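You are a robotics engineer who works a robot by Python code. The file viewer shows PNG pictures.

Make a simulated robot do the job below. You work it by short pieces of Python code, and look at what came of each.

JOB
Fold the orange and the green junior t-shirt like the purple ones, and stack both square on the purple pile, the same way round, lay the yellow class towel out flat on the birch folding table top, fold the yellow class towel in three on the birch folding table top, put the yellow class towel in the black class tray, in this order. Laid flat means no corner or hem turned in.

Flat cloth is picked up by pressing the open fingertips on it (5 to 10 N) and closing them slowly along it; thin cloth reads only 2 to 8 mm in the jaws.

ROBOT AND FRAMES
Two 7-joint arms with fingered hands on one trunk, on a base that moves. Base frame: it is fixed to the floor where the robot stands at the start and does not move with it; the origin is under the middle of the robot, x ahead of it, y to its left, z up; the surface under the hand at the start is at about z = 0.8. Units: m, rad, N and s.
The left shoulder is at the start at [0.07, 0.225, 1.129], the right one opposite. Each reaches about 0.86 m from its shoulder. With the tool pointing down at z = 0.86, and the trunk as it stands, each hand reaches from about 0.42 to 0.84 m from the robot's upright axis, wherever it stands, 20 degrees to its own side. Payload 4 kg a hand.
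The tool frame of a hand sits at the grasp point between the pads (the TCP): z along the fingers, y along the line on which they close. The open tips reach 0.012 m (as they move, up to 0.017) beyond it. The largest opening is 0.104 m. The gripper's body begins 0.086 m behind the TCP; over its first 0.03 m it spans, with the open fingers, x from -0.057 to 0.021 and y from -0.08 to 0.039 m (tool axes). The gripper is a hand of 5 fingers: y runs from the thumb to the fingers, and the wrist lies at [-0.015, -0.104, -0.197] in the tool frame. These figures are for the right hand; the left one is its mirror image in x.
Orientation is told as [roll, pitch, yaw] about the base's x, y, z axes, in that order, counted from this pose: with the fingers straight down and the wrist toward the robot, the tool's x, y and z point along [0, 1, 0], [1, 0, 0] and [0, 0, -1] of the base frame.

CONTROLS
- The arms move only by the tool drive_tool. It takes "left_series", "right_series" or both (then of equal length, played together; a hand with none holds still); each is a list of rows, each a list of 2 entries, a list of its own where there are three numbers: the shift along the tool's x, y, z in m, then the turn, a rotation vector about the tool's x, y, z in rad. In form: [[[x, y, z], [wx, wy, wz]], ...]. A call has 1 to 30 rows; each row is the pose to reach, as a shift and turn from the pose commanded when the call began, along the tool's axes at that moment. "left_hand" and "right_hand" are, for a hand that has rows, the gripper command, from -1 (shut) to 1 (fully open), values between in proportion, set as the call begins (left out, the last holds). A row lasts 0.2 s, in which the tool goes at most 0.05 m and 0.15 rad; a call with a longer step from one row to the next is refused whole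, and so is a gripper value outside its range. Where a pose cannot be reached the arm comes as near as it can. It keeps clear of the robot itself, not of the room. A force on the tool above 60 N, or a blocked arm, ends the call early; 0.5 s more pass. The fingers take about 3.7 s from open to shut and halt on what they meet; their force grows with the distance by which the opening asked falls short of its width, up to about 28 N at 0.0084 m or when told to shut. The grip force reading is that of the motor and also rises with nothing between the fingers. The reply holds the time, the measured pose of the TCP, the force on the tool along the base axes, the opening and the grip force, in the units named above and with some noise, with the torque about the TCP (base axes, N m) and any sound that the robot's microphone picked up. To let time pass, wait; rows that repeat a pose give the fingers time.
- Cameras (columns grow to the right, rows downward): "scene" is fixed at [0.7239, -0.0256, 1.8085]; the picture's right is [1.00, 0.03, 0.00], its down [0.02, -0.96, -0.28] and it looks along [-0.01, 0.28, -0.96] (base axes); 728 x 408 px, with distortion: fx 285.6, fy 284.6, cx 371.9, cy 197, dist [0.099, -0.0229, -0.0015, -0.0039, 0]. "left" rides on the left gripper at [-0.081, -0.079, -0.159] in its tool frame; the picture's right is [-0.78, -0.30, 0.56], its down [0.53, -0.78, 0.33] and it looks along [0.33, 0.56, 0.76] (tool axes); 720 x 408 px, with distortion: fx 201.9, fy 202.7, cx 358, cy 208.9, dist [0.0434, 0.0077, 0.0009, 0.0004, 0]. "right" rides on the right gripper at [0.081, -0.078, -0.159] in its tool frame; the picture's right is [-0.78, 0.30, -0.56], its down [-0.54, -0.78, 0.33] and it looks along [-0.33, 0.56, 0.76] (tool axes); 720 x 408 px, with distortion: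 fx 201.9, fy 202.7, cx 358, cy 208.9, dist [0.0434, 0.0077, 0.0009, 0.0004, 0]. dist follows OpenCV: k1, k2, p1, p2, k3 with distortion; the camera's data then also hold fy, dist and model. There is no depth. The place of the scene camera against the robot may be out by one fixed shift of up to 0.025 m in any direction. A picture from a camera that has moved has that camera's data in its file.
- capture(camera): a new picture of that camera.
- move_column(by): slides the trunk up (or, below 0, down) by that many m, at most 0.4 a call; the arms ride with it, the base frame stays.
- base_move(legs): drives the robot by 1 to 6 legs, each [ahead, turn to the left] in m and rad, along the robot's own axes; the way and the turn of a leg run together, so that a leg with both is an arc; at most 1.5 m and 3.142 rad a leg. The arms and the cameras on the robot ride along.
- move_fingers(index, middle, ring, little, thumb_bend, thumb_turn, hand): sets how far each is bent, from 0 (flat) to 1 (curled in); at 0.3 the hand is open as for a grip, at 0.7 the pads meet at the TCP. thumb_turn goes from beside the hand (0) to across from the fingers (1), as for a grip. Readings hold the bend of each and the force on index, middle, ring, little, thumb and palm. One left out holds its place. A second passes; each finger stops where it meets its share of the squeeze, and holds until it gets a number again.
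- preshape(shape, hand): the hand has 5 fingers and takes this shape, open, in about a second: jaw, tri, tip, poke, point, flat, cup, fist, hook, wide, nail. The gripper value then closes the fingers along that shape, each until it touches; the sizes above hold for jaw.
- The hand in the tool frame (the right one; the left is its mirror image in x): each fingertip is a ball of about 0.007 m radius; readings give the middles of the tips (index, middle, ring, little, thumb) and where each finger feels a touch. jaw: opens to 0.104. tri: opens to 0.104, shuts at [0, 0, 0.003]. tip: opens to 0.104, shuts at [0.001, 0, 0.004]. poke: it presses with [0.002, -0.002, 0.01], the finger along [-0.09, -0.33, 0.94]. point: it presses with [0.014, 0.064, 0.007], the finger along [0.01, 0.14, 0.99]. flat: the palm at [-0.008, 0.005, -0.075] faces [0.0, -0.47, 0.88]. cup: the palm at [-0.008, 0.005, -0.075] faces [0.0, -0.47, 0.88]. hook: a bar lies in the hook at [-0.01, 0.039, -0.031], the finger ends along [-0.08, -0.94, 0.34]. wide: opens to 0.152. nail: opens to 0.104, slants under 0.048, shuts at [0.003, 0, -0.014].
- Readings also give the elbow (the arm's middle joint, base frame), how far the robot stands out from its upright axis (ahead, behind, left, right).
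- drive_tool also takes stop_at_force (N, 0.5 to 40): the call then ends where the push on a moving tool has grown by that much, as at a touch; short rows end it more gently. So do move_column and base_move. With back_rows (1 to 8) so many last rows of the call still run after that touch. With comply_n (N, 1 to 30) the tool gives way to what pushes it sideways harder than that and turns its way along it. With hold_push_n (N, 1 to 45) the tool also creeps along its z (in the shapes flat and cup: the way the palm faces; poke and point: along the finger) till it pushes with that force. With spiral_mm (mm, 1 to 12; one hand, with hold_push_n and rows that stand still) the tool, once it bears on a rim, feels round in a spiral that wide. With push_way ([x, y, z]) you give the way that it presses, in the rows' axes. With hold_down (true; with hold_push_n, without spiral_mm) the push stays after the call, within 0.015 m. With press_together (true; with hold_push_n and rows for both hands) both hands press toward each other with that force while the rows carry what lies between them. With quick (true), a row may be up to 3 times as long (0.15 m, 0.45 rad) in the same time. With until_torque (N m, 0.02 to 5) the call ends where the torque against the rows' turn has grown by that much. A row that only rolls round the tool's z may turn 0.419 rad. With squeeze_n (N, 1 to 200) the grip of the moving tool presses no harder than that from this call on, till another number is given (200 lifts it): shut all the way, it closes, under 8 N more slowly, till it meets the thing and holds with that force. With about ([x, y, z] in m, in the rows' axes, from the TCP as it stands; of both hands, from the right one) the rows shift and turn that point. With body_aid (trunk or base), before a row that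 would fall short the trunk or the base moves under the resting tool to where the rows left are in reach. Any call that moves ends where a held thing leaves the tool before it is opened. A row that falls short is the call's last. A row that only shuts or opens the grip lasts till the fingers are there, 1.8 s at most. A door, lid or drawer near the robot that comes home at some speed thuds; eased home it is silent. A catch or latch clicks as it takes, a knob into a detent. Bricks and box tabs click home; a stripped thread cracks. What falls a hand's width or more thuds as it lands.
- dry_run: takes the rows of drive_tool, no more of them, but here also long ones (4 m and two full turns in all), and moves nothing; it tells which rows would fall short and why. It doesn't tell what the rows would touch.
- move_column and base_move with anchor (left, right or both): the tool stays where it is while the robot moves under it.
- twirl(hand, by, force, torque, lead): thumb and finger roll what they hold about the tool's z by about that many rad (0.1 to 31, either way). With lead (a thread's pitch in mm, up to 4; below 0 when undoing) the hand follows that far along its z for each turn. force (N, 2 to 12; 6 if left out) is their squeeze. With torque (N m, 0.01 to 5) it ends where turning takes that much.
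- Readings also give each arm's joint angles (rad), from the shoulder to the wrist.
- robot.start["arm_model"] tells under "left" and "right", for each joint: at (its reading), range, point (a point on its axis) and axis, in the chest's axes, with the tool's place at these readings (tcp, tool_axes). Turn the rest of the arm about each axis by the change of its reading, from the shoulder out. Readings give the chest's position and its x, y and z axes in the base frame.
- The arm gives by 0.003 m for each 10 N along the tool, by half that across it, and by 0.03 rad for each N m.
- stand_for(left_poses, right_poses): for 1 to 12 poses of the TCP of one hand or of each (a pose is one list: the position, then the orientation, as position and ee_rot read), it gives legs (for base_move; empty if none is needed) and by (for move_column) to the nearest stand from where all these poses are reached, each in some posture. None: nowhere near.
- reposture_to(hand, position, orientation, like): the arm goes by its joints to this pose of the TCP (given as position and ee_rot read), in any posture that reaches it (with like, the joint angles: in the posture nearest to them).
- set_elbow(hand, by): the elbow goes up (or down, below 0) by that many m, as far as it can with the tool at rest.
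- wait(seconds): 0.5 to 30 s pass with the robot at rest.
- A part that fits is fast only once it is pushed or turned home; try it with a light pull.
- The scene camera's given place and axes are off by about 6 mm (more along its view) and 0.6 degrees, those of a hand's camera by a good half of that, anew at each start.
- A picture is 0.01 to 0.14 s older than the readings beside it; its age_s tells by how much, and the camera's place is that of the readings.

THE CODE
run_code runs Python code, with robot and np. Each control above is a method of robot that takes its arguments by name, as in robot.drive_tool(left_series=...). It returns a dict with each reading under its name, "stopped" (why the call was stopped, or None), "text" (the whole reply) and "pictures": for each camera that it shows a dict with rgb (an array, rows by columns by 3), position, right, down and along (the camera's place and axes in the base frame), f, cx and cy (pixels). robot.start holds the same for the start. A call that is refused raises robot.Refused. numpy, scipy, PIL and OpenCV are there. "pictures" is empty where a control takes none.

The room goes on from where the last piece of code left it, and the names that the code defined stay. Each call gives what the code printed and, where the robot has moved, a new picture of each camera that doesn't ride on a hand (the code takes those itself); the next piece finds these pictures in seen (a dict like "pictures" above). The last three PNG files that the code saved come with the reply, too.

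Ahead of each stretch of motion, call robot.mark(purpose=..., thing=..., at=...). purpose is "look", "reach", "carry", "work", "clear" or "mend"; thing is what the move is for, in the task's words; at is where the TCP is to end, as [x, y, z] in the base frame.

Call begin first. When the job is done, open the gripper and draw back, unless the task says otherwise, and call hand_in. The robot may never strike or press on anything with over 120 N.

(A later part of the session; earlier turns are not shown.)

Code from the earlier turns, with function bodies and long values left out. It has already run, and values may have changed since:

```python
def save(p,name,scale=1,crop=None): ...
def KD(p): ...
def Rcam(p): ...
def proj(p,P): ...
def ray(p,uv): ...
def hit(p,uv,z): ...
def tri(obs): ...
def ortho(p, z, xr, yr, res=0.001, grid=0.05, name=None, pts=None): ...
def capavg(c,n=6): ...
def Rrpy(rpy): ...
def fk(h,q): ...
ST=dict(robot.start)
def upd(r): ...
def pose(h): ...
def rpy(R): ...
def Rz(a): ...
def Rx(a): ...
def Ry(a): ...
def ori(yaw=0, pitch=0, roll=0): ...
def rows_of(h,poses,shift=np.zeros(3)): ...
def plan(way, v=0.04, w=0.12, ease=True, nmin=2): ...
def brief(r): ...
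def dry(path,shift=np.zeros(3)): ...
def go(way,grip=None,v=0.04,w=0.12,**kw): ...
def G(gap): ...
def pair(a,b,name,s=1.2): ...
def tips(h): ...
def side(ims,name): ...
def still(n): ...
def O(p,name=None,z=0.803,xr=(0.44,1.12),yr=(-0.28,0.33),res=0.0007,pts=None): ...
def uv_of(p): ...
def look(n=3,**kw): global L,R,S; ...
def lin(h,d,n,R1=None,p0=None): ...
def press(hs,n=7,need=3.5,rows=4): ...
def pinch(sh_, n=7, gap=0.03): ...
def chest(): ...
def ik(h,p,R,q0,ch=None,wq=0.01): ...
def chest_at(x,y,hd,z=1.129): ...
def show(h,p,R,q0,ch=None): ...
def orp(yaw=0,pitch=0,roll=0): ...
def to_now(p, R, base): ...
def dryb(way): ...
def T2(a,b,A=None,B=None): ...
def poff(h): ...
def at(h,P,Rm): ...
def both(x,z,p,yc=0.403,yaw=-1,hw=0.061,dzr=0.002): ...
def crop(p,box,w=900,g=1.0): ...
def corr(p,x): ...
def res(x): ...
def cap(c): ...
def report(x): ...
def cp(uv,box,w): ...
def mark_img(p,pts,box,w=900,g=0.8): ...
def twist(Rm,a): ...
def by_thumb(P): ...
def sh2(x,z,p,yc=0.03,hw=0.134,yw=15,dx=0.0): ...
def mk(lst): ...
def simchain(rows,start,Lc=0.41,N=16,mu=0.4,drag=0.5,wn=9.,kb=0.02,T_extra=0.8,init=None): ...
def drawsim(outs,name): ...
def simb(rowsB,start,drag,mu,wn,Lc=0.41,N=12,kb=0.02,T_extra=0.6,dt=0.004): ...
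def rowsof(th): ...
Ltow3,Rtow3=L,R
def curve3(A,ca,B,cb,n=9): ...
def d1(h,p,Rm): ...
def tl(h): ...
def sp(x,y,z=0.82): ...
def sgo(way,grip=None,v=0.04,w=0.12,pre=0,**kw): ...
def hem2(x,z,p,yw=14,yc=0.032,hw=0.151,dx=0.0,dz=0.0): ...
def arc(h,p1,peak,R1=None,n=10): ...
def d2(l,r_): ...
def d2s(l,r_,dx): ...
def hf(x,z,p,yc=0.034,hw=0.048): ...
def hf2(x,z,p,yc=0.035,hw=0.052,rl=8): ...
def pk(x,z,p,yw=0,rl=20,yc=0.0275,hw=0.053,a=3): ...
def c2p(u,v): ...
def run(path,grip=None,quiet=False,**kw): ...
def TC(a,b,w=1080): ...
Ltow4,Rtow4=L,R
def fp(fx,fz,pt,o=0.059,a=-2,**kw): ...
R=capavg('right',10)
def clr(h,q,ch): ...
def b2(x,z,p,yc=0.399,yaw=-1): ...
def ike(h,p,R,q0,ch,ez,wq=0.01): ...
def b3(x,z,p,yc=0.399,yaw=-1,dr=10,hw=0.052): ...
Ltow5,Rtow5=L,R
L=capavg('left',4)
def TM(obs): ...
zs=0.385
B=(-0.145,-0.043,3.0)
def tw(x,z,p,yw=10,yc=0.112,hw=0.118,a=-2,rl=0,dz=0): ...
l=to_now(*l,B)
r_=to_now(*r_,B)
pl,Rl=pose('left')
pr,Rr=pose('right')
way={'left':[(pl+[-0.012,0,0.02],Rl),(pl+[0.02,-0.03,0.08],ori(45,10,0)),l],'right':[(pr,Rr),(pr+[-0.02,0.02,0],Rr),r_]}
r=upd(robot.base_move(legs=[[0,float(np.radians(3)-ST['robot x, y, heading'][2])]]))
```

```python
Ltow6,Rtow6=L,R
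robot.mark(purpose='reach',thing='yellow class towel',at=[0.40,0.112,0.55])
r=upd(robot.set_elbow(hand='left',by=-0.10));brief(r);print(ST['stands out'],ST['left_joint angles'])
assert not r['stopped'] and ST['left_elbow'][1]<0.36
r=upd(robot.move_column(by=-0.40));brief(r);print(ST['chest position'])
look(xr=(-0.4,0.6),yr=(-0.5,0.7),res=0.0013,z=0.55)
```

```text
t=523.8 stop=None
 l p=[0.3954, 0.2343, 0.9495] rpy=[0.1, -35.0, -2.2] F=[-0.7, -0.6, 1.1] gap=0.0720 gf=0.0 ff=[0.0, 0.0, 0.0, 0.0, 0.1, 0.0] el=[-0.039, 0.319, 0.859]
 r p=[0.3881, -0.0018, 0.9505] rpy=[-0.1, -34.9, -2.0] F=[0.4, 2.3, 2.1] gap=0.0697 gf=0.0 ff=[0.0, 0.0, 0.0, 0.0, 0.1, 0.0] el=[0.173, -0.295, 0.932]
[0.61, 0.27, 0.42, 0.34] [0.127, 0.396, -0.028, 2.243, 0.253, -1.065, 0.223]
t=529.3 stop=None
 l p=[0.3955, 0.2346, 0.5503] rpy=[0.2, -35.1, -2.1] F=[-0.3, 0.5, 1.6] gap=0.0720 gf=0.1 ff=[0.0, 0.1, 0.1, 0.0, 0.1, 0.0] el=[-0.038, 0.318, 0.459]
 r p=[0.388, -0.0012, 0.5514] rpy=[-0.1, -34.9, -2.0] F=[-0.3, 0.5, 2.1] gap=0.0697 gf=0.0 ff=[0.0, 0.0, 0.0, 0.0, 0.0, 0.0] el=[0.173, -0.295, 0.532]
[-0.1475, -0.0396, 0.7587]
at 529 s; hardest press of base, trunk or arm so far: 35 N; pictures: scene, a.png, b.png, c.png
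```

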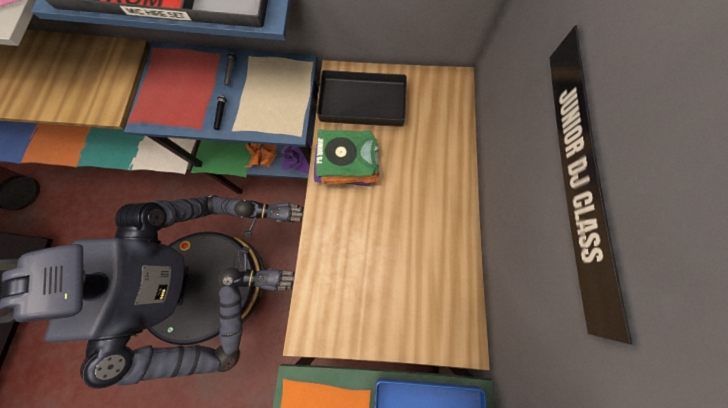

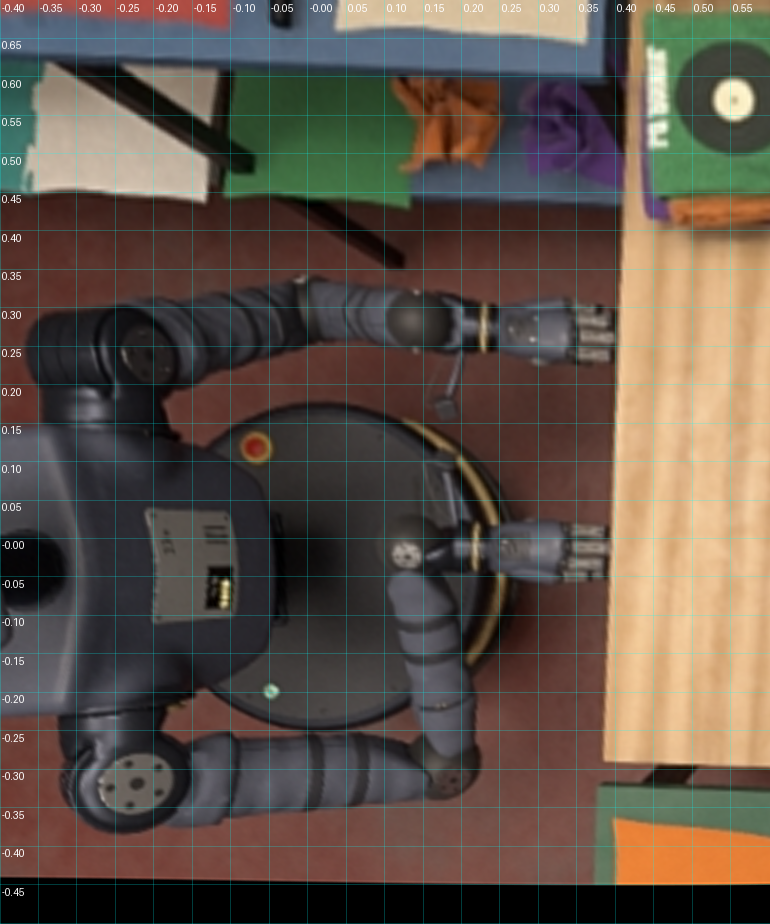

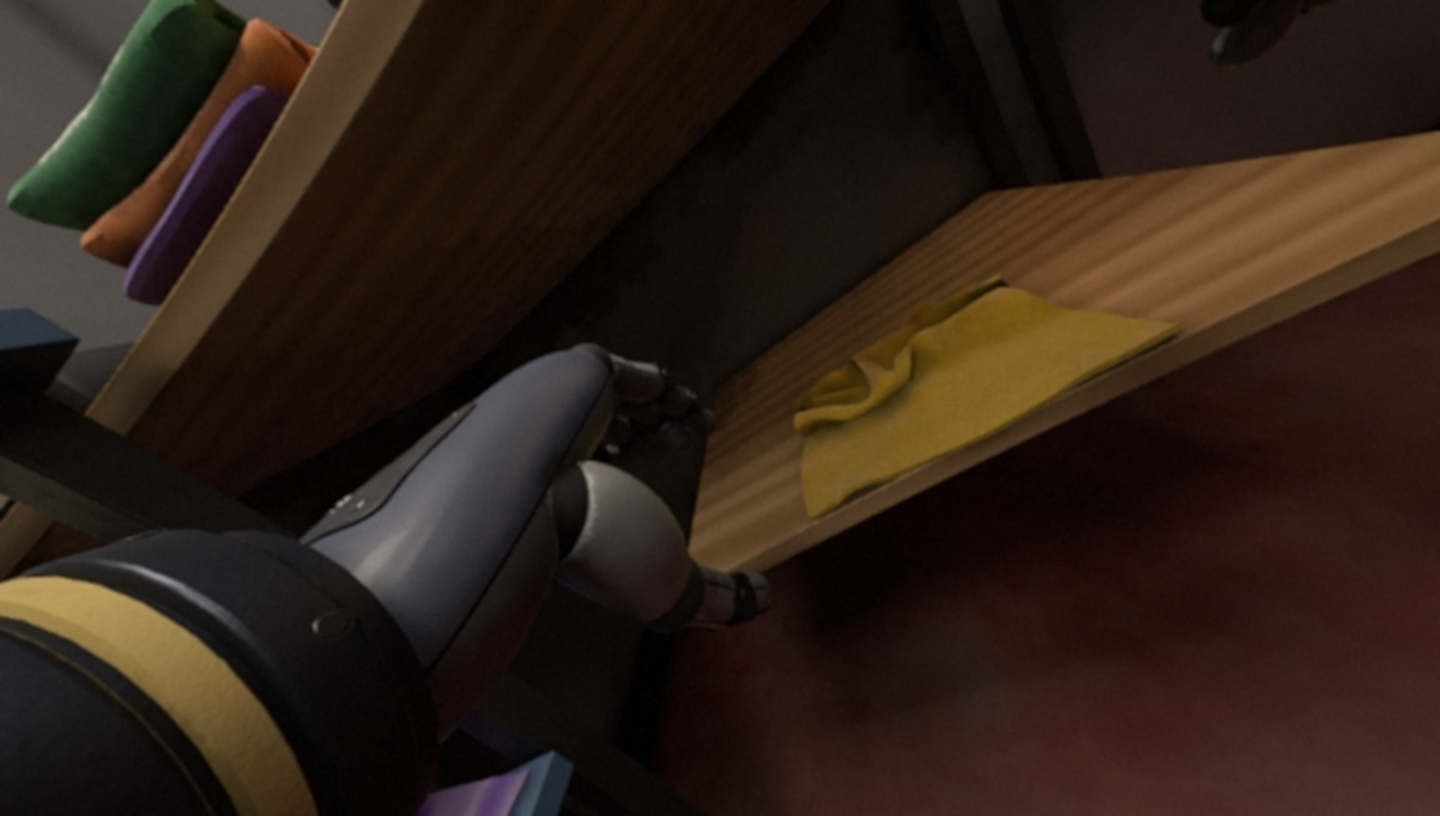

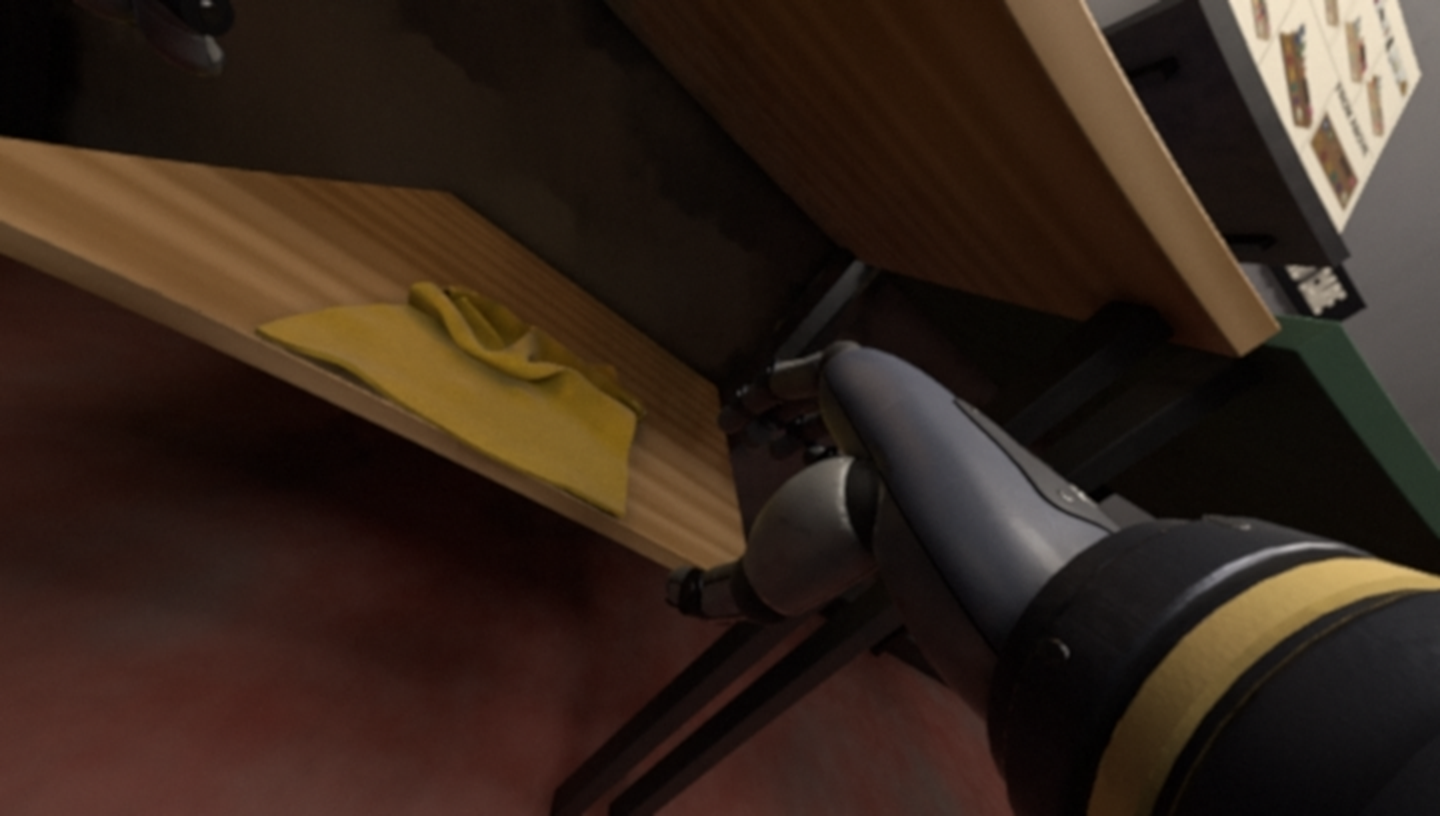

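```python
Ltow7,Rtow7=L,R
TL=TM([(L,(811,517)),(R,(257,330)),(Ltow6,(1009,747)),(Rtow6,(97,678))])
TR=TM([(L,(1181,325)),(R,(623,515)),(Ltow6,(1344,682)),(Rtow6,(431,741))])
T2((811,517),(257,330));T2((1181,325),(623,515))
for n,p in [('b.png',L),('c.png',R)]:
    q=dict(p);q['rgb']=(255*(p['rgb']/255.)**0.6).astype(np.uint8)
    O(q,n,z=TL[2]-0.004,xr=(0.46,0.85),yr=(-0.1,0.32),res=0.0005)
```

```text
[0.5369 0.2479 0.4049] [[0.6, 0.5], [1.3, -0.5], [0.9, 0.8], [-0.4, -1.1]]
[ 0.5275 -0.0267  0.4055] [[0.7, 0.5], [0.3, 0.0], [2.2, -0.6], [-1.4, -0.5]]
[0.5363 0.2482 0.4053] [array([0.4, 0.6]), array([ 0.7, -0.8])]
[ 0.5263 -0.0256  0.4069] [array([0.4, 0.3]), array([ 0.1, -0.3])]
at 529 s; hardest press of base, trunk or arm so far: 35 N; pictures: b.png, c.png
```

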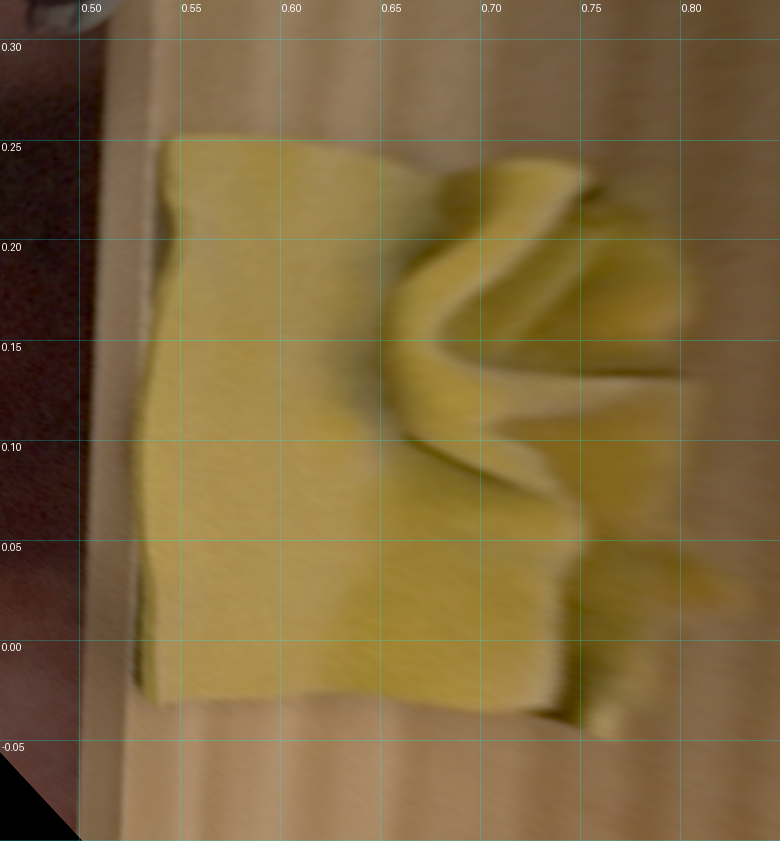

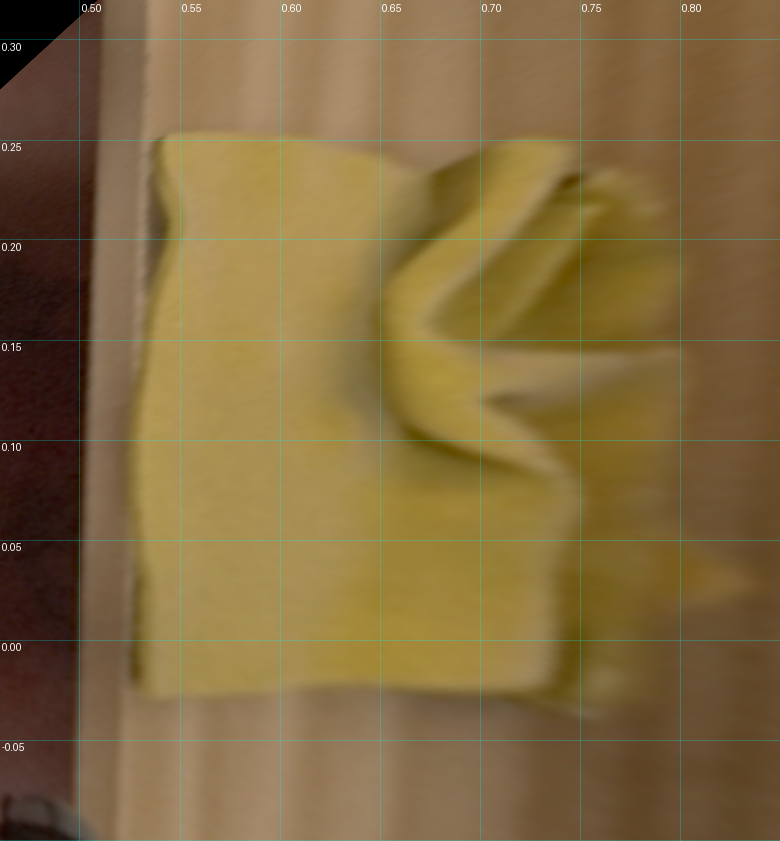

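```python
robot.mark(purpose='reach',thing='yellow class towel',at=[0.56,0.111,0.385])
r=upd(robot.move_column(by=-0.09));assert not r['stopped']
def tf(fx,fz,pt,o=0.042,**kw):
    c,s=np.cos(np.radians(pt)),np.sin(np.radians(pt))
    return tw(fx-o*c-0.004*s,fz-o*s+0.004*c,pt,yw=0,yc=0.1105,hw=0.1175,**kw)
lst=[tf(0.50,0.455,42),tf(0.565,0.435,47),tf(0.578,0.417,48)]
T=np.array(ST['left_fingertips'])
for w in lst+[tf(0.54,0.41,60)]: print(np.round(w[0][0]+T[[0,1,2,4]]@w[0][1].T,3).tolist())
print(dry(plan(mk(lst+[tf(0.54,0.41,60),tf(0.517,0.415,78),tw(0.515,0.40,78,0,0.1105,0.1175)])))[:300])
```

```text
[[0.503, 0.221, 0.455], [0.505, 0.237, 0.455], [0.503, 0.254, 0.458], [0.44, 0.229, 0.399]]
[[0.568, 0.221, 0.434], [0.57, 0.237, 0.435], [0.568, 0.254, 0.438], [0.51, 0.228, 0.374]]
[[0.581, 0.221, 0.416], [0.583, 0.237, 0.417], [0.581, 0.254, 0.42], [0.524, 0.228, 0.355]]
[[0.543, 0.221, 0.409], [0.545, 0.238, 0.41], [0.542, 0.255, 0.413], [0.501, 0.228, 0.337]]
every row is in reach
left fingertips at the last pose, as now bent (base frame): [[0.531, 0.221, 0.439], [0.532, 0.238, 0.439], [0.53, 0.254, 0.441], [0.517, 0.27, 0.445], [0.513, 0.228, 0.356]]
right fingertips at the last pose, as now bent (base frame): [[0.523, -0.002, 0.439], [0.523, -0.019, 0.
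at 531 s; hardest press of base, trunk or arm so far: 35 N; pictures: scene
```

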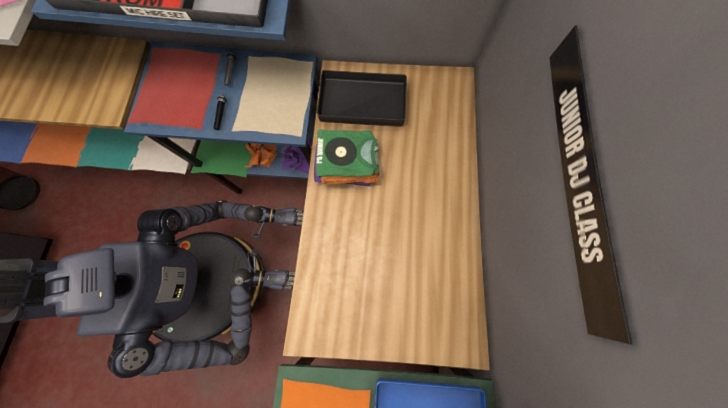

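```python
sgo(mk(lst),v=0.03,w=0.1)
def down_press(hs,n,rows=4):
    kw={h+'_series':still(rows) for h in hs}
    pw=(pose(hs[0])[1].T@np.array([0,0,-1.])).tolist()
    r=upd(robot.drive_tool(**kw,hold_push_n=n,push_way=pw));brief(r);return r
F0={h:np.array(ST[h+'_wrist_force']) for h in ['left','right']}
print(F0)
down_press(['left','right'],5,5)
print(np.round(tips('left'),4),np.round(tips('right'),4))
L=capavg('left',4);R=capavg('right',4)
crop(L,(200,120,560,380),1080,0.55).save('b.png');crop(R,(160,120,520,380),1080,0.55).save('c.png')
```

```text
t=533.0 stop=None
 l p=[0.5511, 0.2272, 0.3874] rpy=[0.2, -47.7, -2.2] F=[0.1, 1.0, 1.6] gap=0.0720 gf=0.0 ff=[0.1, 0.0, 0.1, 0.0, 0.0, 0.1] el=[0.033, 0.272, 0.374]
 r p=[0.5426, -0.0072, 0.3869] rpy=[0.0, -48.0, -2.1] F=[0.1, 2.3, 2.9] gap=0.0697 gf=0.1 ff=[0.0, 0.1, 0.1, 0.0, 0.0, 0.0] el=[0.183, -0.29, 0.452]
{'left': array([0.1, 1. , 1.6]), 'right': array([0.1, 2.3, 2.9])}
t=534.5 stop=None
 l p=[0.5504, 0.2272, 0.3831] rpy=[0.2, -47.8, -2.2] F=[-0.3, 0.5, 2.8] gap=0.0720 gf=0.1 ff=[0.0, 0.0, 0.0, 0.1, 0.0, 0.0] el=[0.032, 0.271, 0.373]
 r p=[0.5426, -0.0072, 0.3842] rpy=[0.1, -48.0, -2.1] F=[1.2, 1.1, 3.0] gap=0.0697 gf=0.0 ff=[0.1, 0.1, 0.1, 0.0, 0.1, 0.0] el=[0.182, -0.29, 0.451]
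[[0.5806 0.2203 0.411 ]
 [0.5821 0.2365 0.4118]
 [0.5805 0.2535 0.4148]
 [0.572  0.2692 0.4243]
 [0.5237 0.2278 0.3494]] [[ 0.574  -0.0028  0.4132]
 [ 0.573  -0.0193  0.4129]
 [ 0.5696 -0.0355  0.4156]
 [ 0.5598 -0.0499  0.4222]
 [ 0.5159 -0.0067  0.3497]]
at 535 s; hardest press of base, trunk or arm so far: 35 N; pictures: scene, b.png, c.png
```

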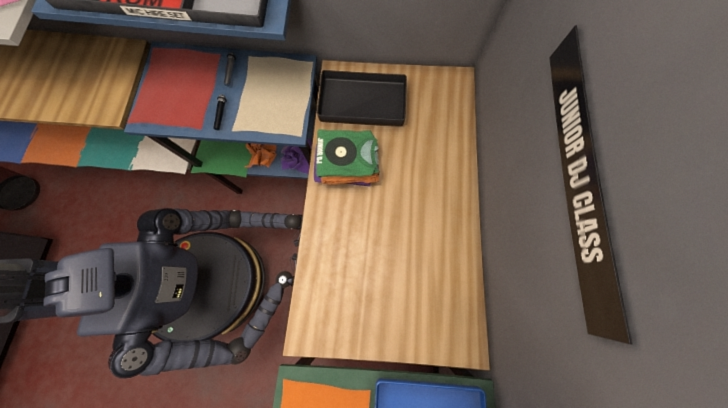

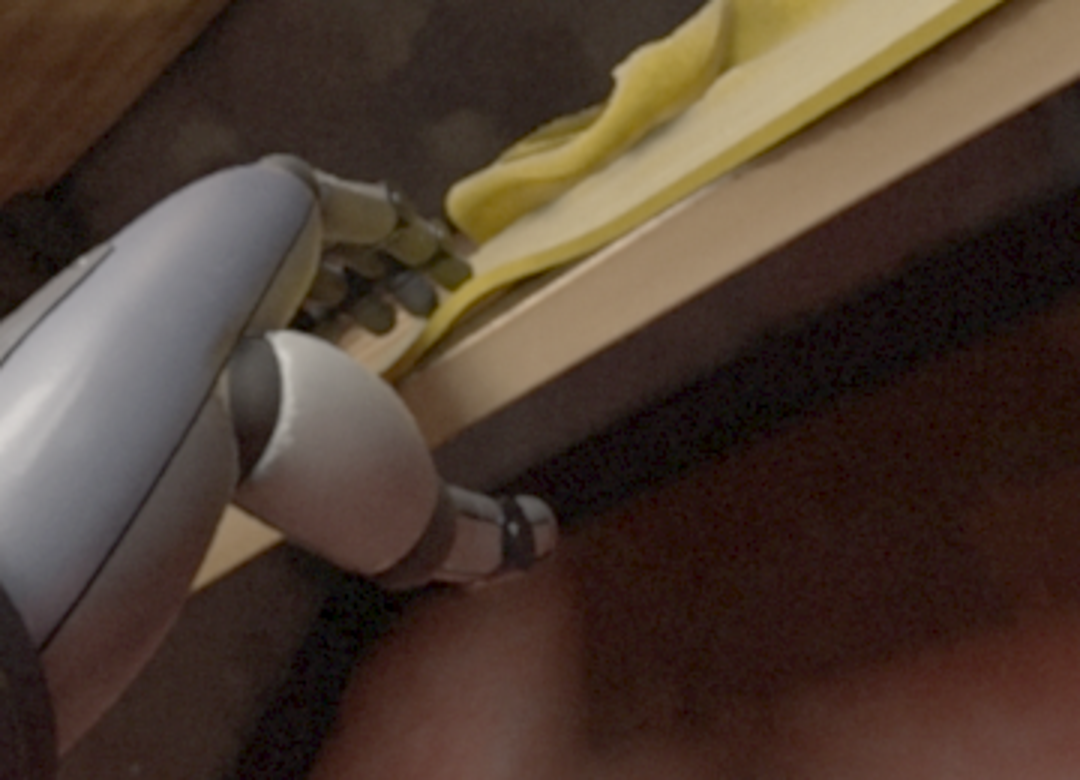

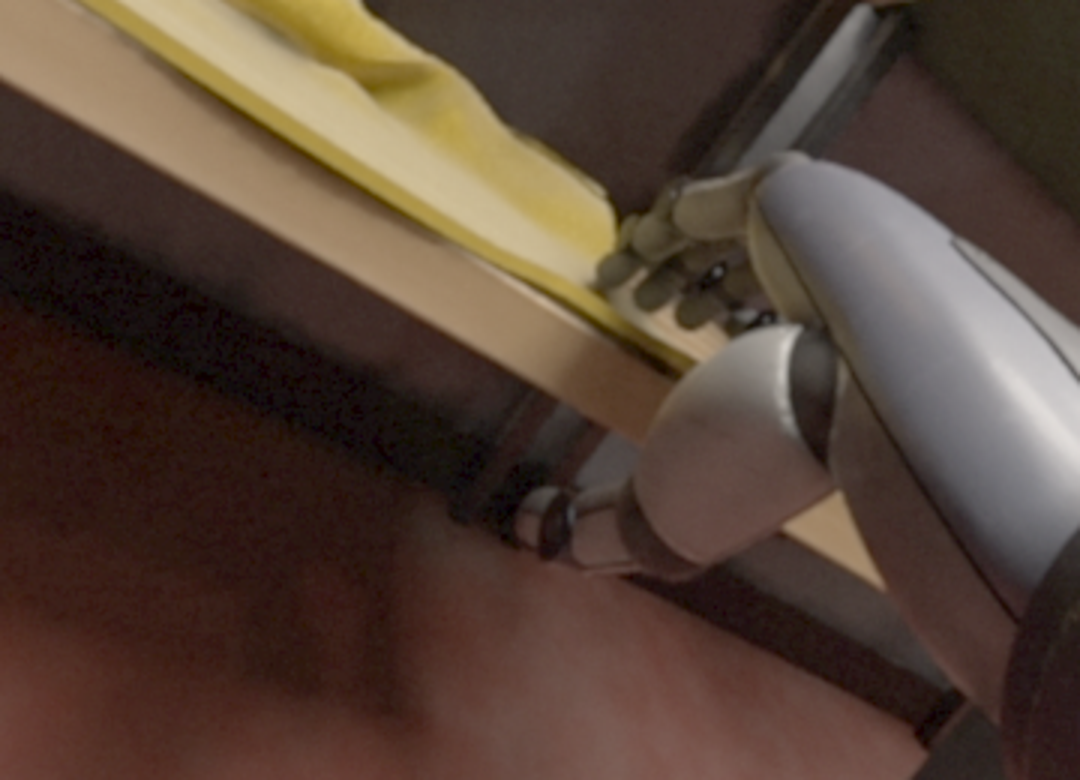

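```python
robot.mark(purpose='work',thing='yellow class towel',at=[0.51,0.111,0.38])
down_press(['left','right'],8,4)
print(np.round(tips('left'),4)[:2],np.round(tips('right'),4)[:2])
z0={h:tips(h)[:2,2].min() for h in ['left','right']}
way={}
for i,h in enumerate(['left','right']):
    w=tf(0.540,z0[h]-0.0005,58)[i];way[h]=[w]
sgo(way,v=0.008,w=0.05)
print(np.round(tips('left'),4),np.round(tips('right'),4))
L=capavg('left',4);R=capavg('right',4)
crop(L,(200,60,600,350),1080,0.55).save('b.png');crop(R,(120,60,520,350),1080,0.55).save('c.png')
```

```text
t=535.9 stop=None
 l p=[0.5499, 0.2271, 0.3798] rpy=[0.3, -48.1, -2.2] F=[0.0, 0.1, 5.6] gap=0.0728 gf=0.1 ff=[0.0, 0.0, 0.0, 0.0, 0.0, 0.0] el=[0.03, 0.27, 0.372]
 r p=[0.542, -0.0071, 0.3797] rpy=[0.1, -48.2, -2.1] F=[0.0, 1.1, 5.2] gap=0.0712 gf=0.0 ff=[0.0, 0.0, 0.0, 0.1, 0.1, 0.1] el=[0.18, -0.289, 0.449]
[[0.5812 0.2197 0.4093]
 [0.5814 0.2363 0.4096]] [[ 0.574  -0.0027  0.4092]
 [ 0.5727 -0.0193  0.4093]]
t=537.8 stop=None
 l p=[0.5193, 0.228, 0.376] rpy=[0.1, -58.2, -2.2] F=[0.9, -0.2, 6.0] gap=0.0715 gf=0.1 ff=[0.1, 0.1, 0.0, 0.0, 0.0, 0.0] el=[-0.011, 0.261, 0.356]
 r p=[0.5108, -0.0065, 0.3754] rpy=[-0.3, -58.1, -1.5] F=[1.4, 1.7, 5.6] gap=0.0707 gf=0.1 ff=[0.0, 0.1, 0.1, 0.0, 0.1, 0.0] el=[0.162, -0.295, 0.431]
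[[0.5442 0.2208 0.4091]
 [0.5444 0.2383 0.4101]
 [0.5432 0.2545 0.4124]
 [0.5332 0.2703 0.4201]
 [0.4992 0.2284 0.338 ]] [[ 0.536  -0.001   0.4089]
 [ 0.5365 -0.0176  0.4094]
 [ 0.532  -0.0344  0.4113]
 [ 0.5212 -0.0487  0.4163]
 [ 0.4905 -0.0065  0.3368]]
at 538 s; hardest press of base, trunk or arm so far: 35 N; pictures: scene, b.png, c.png
```

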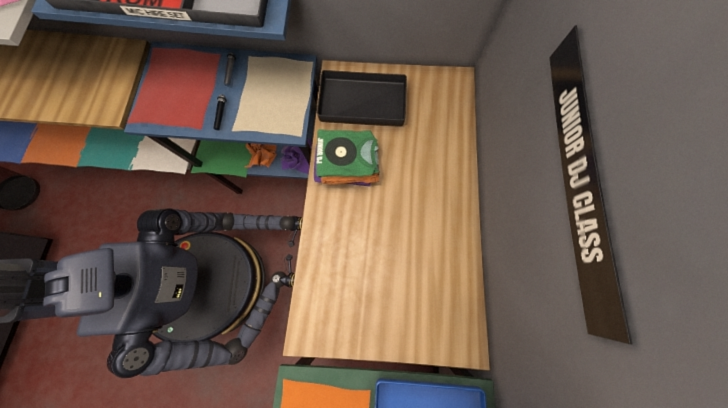

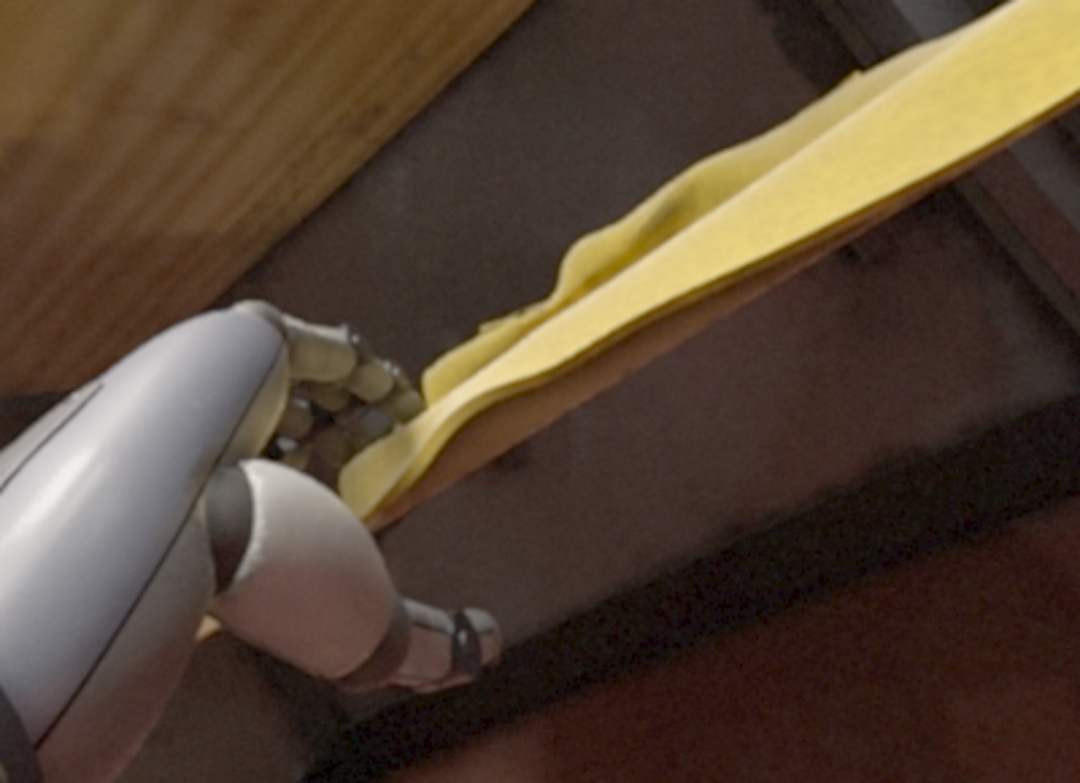

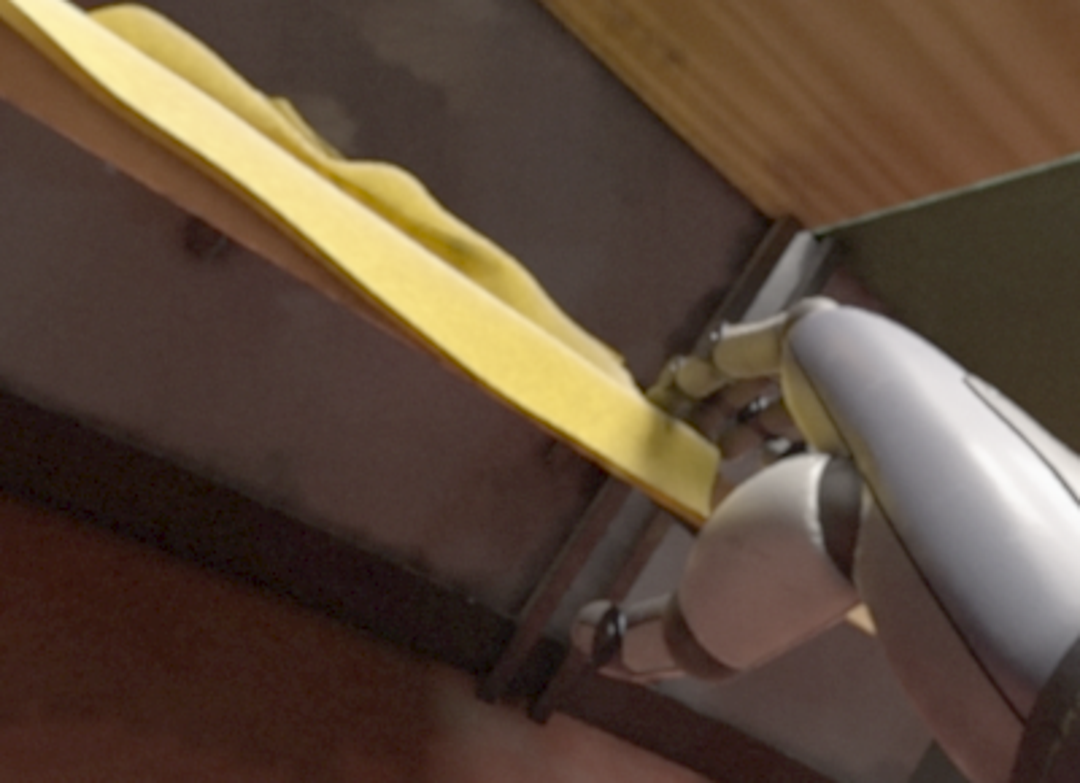

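```python
robot.mark(purpose='reach',thing='yellow class towel',at=[0.512,0.111,0.398])
p1=plan(mk([tf(0.537,0.417,60),tf(0.517,0.416,74)]),0.012,0.09,ease=False)
rows=[]
for i in range(15):
    t=0.2*(i+1)-0.1;o=max(0.008,0.042-0.014*t)
    rows.append(tf(0.516,0.416-0.010*min(1,t/2.4),74,o))
p2=mk(rows);t=dry({h:p1[h]+p2[h] for h in p1});print(t[:100]);assert t.startswith('every')
run(p1,quiet=True);run(p2,grip={'left':-1,'right':-1})
print(tl('left'),tl('right'))
L=capavg('left',4);R=capavg('right',4)
crop(L,(200,60,600,350),1080,0.55).save('b.png');crop(R,(120,60,520,350),1080,0.55).save('c.png')
```

```text
every row is in reach
left fingertips at the last pose, as now bent (base frame): [[0.529, 0.222, 0.
t=542.8 stop=None
 l p=[0.5149, 0.2286, 0.4] rpy=[-0.3, -74.1, -1.4] F=[0.0, -0.6, 2.3] gap=0.0000 gf=28.4 ff=[0.0, 0.1, 0.0, 0.0, 0.0, 0.1] el=[-0.013, 0.246, 0.353]
 r p=[0.5059, -0.0078, 0.399] rpy=[1.3, -73.8, -3.5] F=[0.6, 2.1, 0.9] gap=0.0000 gf=28.0 ff=[0.1, 0.1, 0.0, 0.0, 0.1, 0.1] el=[0.162, -0.288, 0.431]
[[-0.0065, 0.0031, 0.004], [0.0085, 0.0032, 0.004], [0.0013, -0.0113, 0.0022]] [[0.0074, 0.0008, 0.0035], [-0.0108, -0.0009, 0.003], [-0.0005, -0.0031, 0.0017]]
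at 543 s; hardest press of base, trunk or arm so far: 35 N; pictures: scene, b.png, c.png
```

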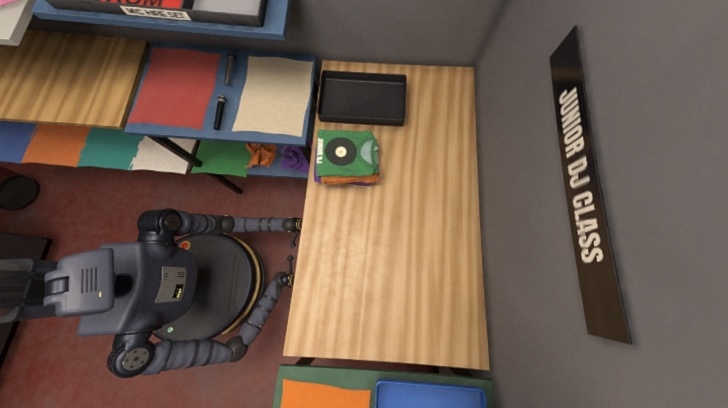

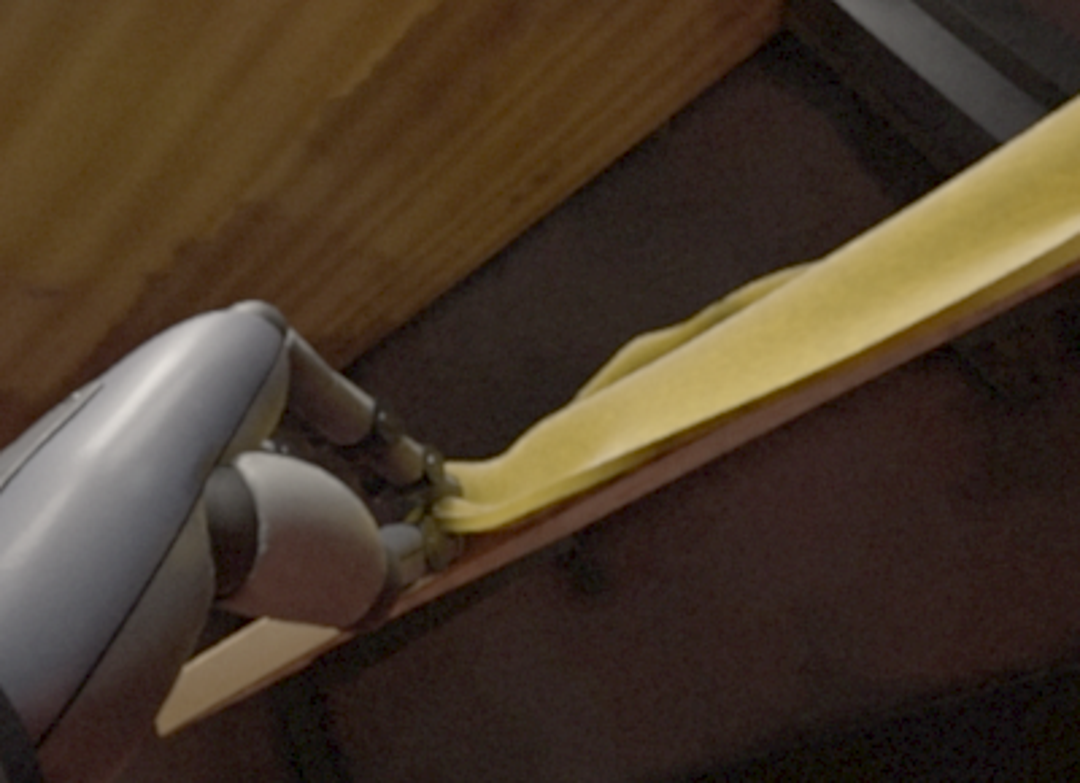

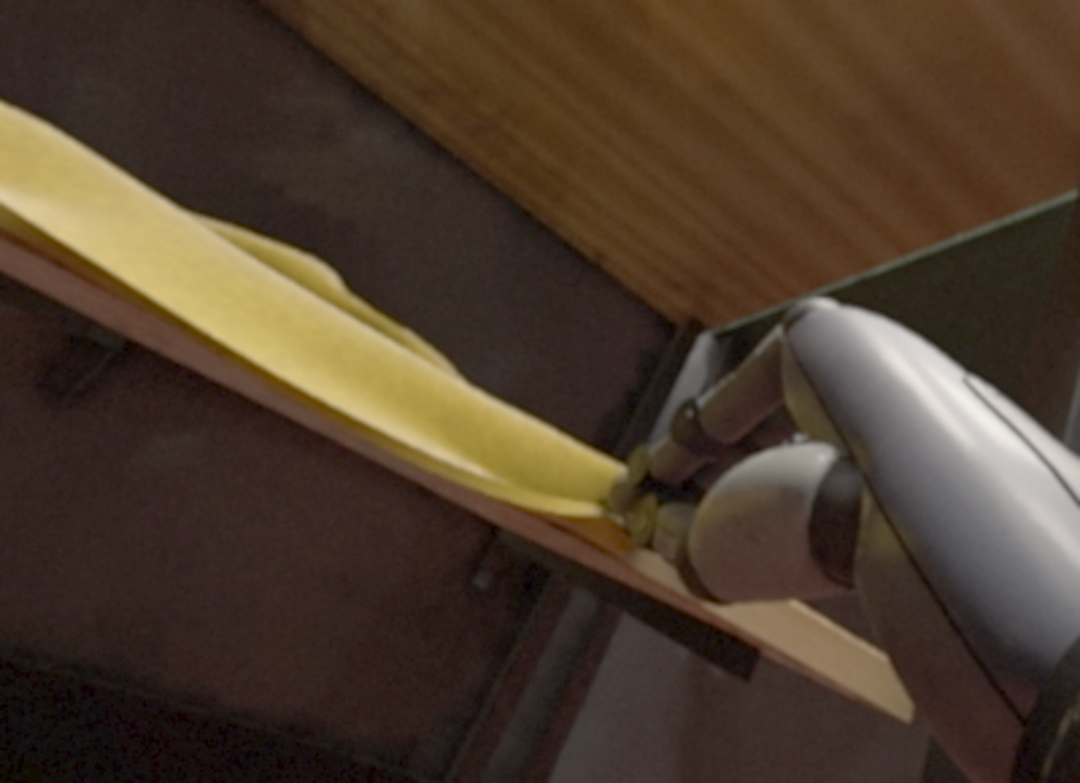

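```python
robot.mark(purpose='carry',thing='yellow class towel',at=[0.50,0.111,0.47])
def tv(x,z,p,yc=0.1105,hw=0.1175,a=-2,yw=0): return tw(x,z,p,yw,yc,hw,a)
sgo(mk([tv(0.506,0.43,66),tv(0.50,0.47,55)]),v=0.02,w=0.08)
print(tl('left'),tl('right'))
L=capavg('left',4);R=capavg('right',4)
crop(L,(200,60,660,400),1200,0.55).save('b.png');crop(R,(60,60,520,400),1200,0.55).save('c.png')
```

```text
t=544.8 stop=None
 l p=[0.5035, 0.2278, 0.4695] rpy=[-0.6, -55.2, -1.4] F=[-0.7, 1.4, 0.0] gap=0.0000 gf=27.8 ff=[0.0, 0.1, 0.0, 0.0, 0.1, 0.0] el=[0.003, 0.274, 0.364]
 r p=[0.4961, -0.0067, 0.47] rpy=[-0.3, -55.0, -1.3] F=[1.5, 0.5, 0.9] gap=0.0000 gf=3.1 ff=[0.0, 0.0, 0.1, 0.0, 0.0, 0.0] el=[0.18, -0.308, 0.453]
[[-0.0065, 0.0031, 0.004], [0.013, 0.0011, 0.0028], [0.0013, -0.0113, 0.0022]] [[0.0067, 0.0005, 0.003], [-0.0123, 0.0013, 0.0032], [-0.0021, -0.0083, 0.0011]]
at 545 s; hardest press of base, trunk or arm so far: 35 N; pictures: scene, b.png, c.png
```

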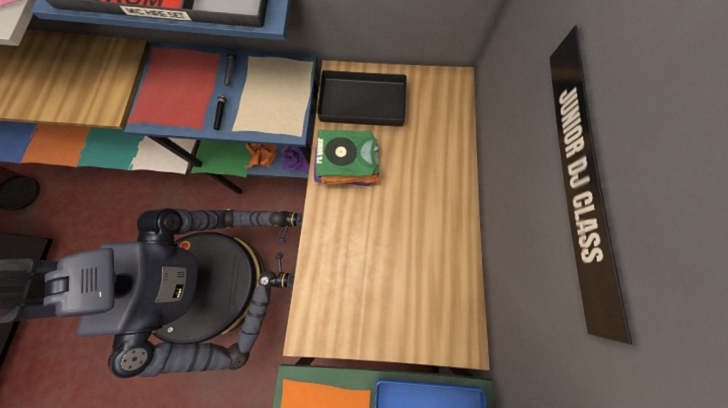

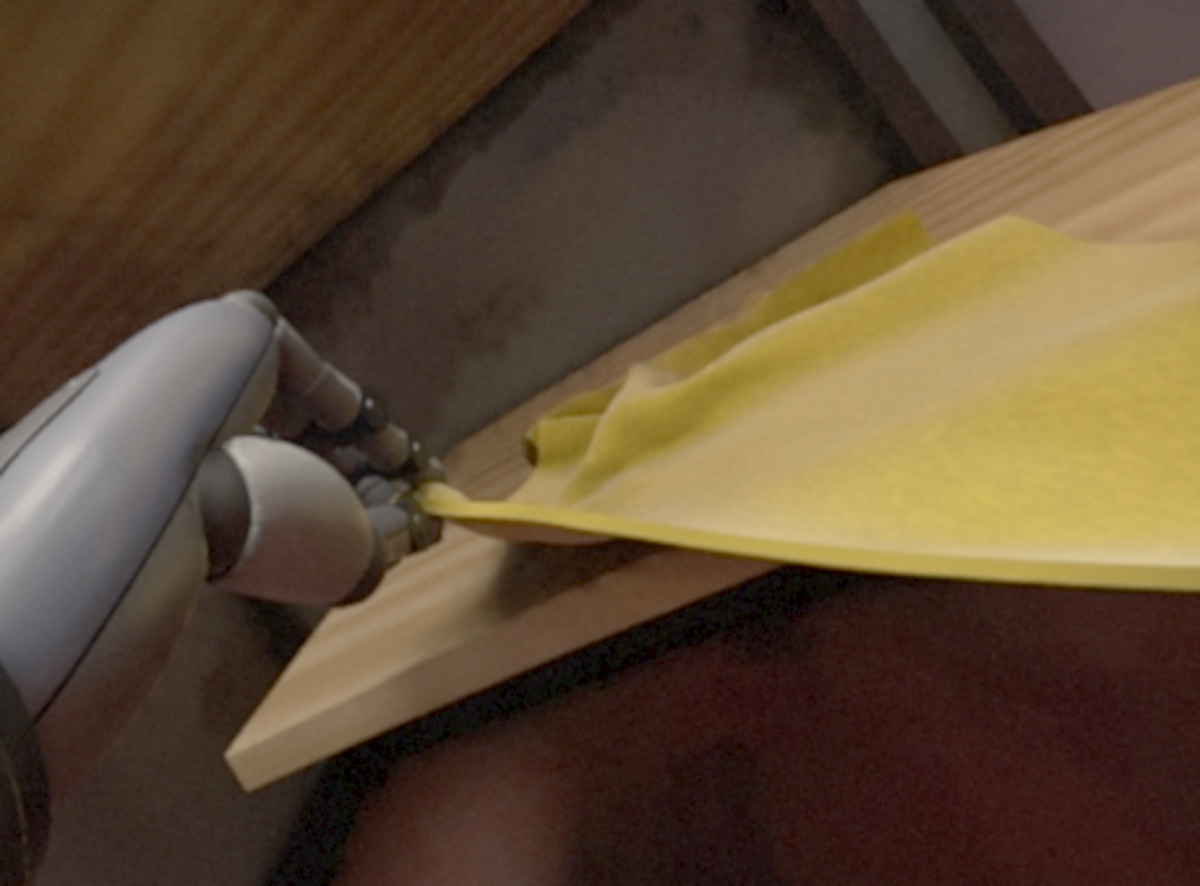

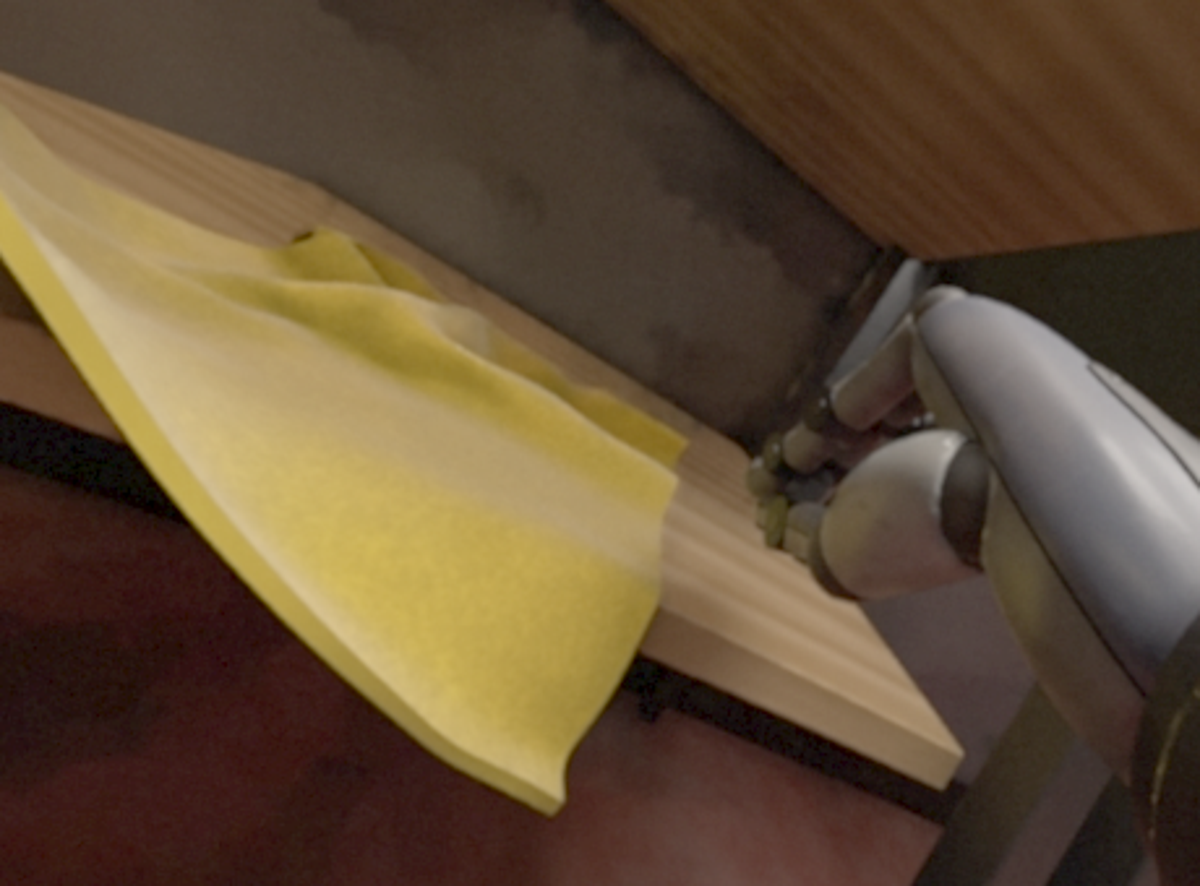

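```python
Lw1,Rw1=capavg('left',6),capavg('right',6)
crop(Lw1,(0,0,720,408),1440,0.55).save('a.png');crop(Rw1,(0,0,720,408),1440,0.55).save('c.png');crop(Lw1,(320,200,420,290),1000,0.5).save('b.png')
```

```text
at 545 s; hardest press of base, trunk or arm so far: 35 N; pictures: a.png, c.png, b.png
```

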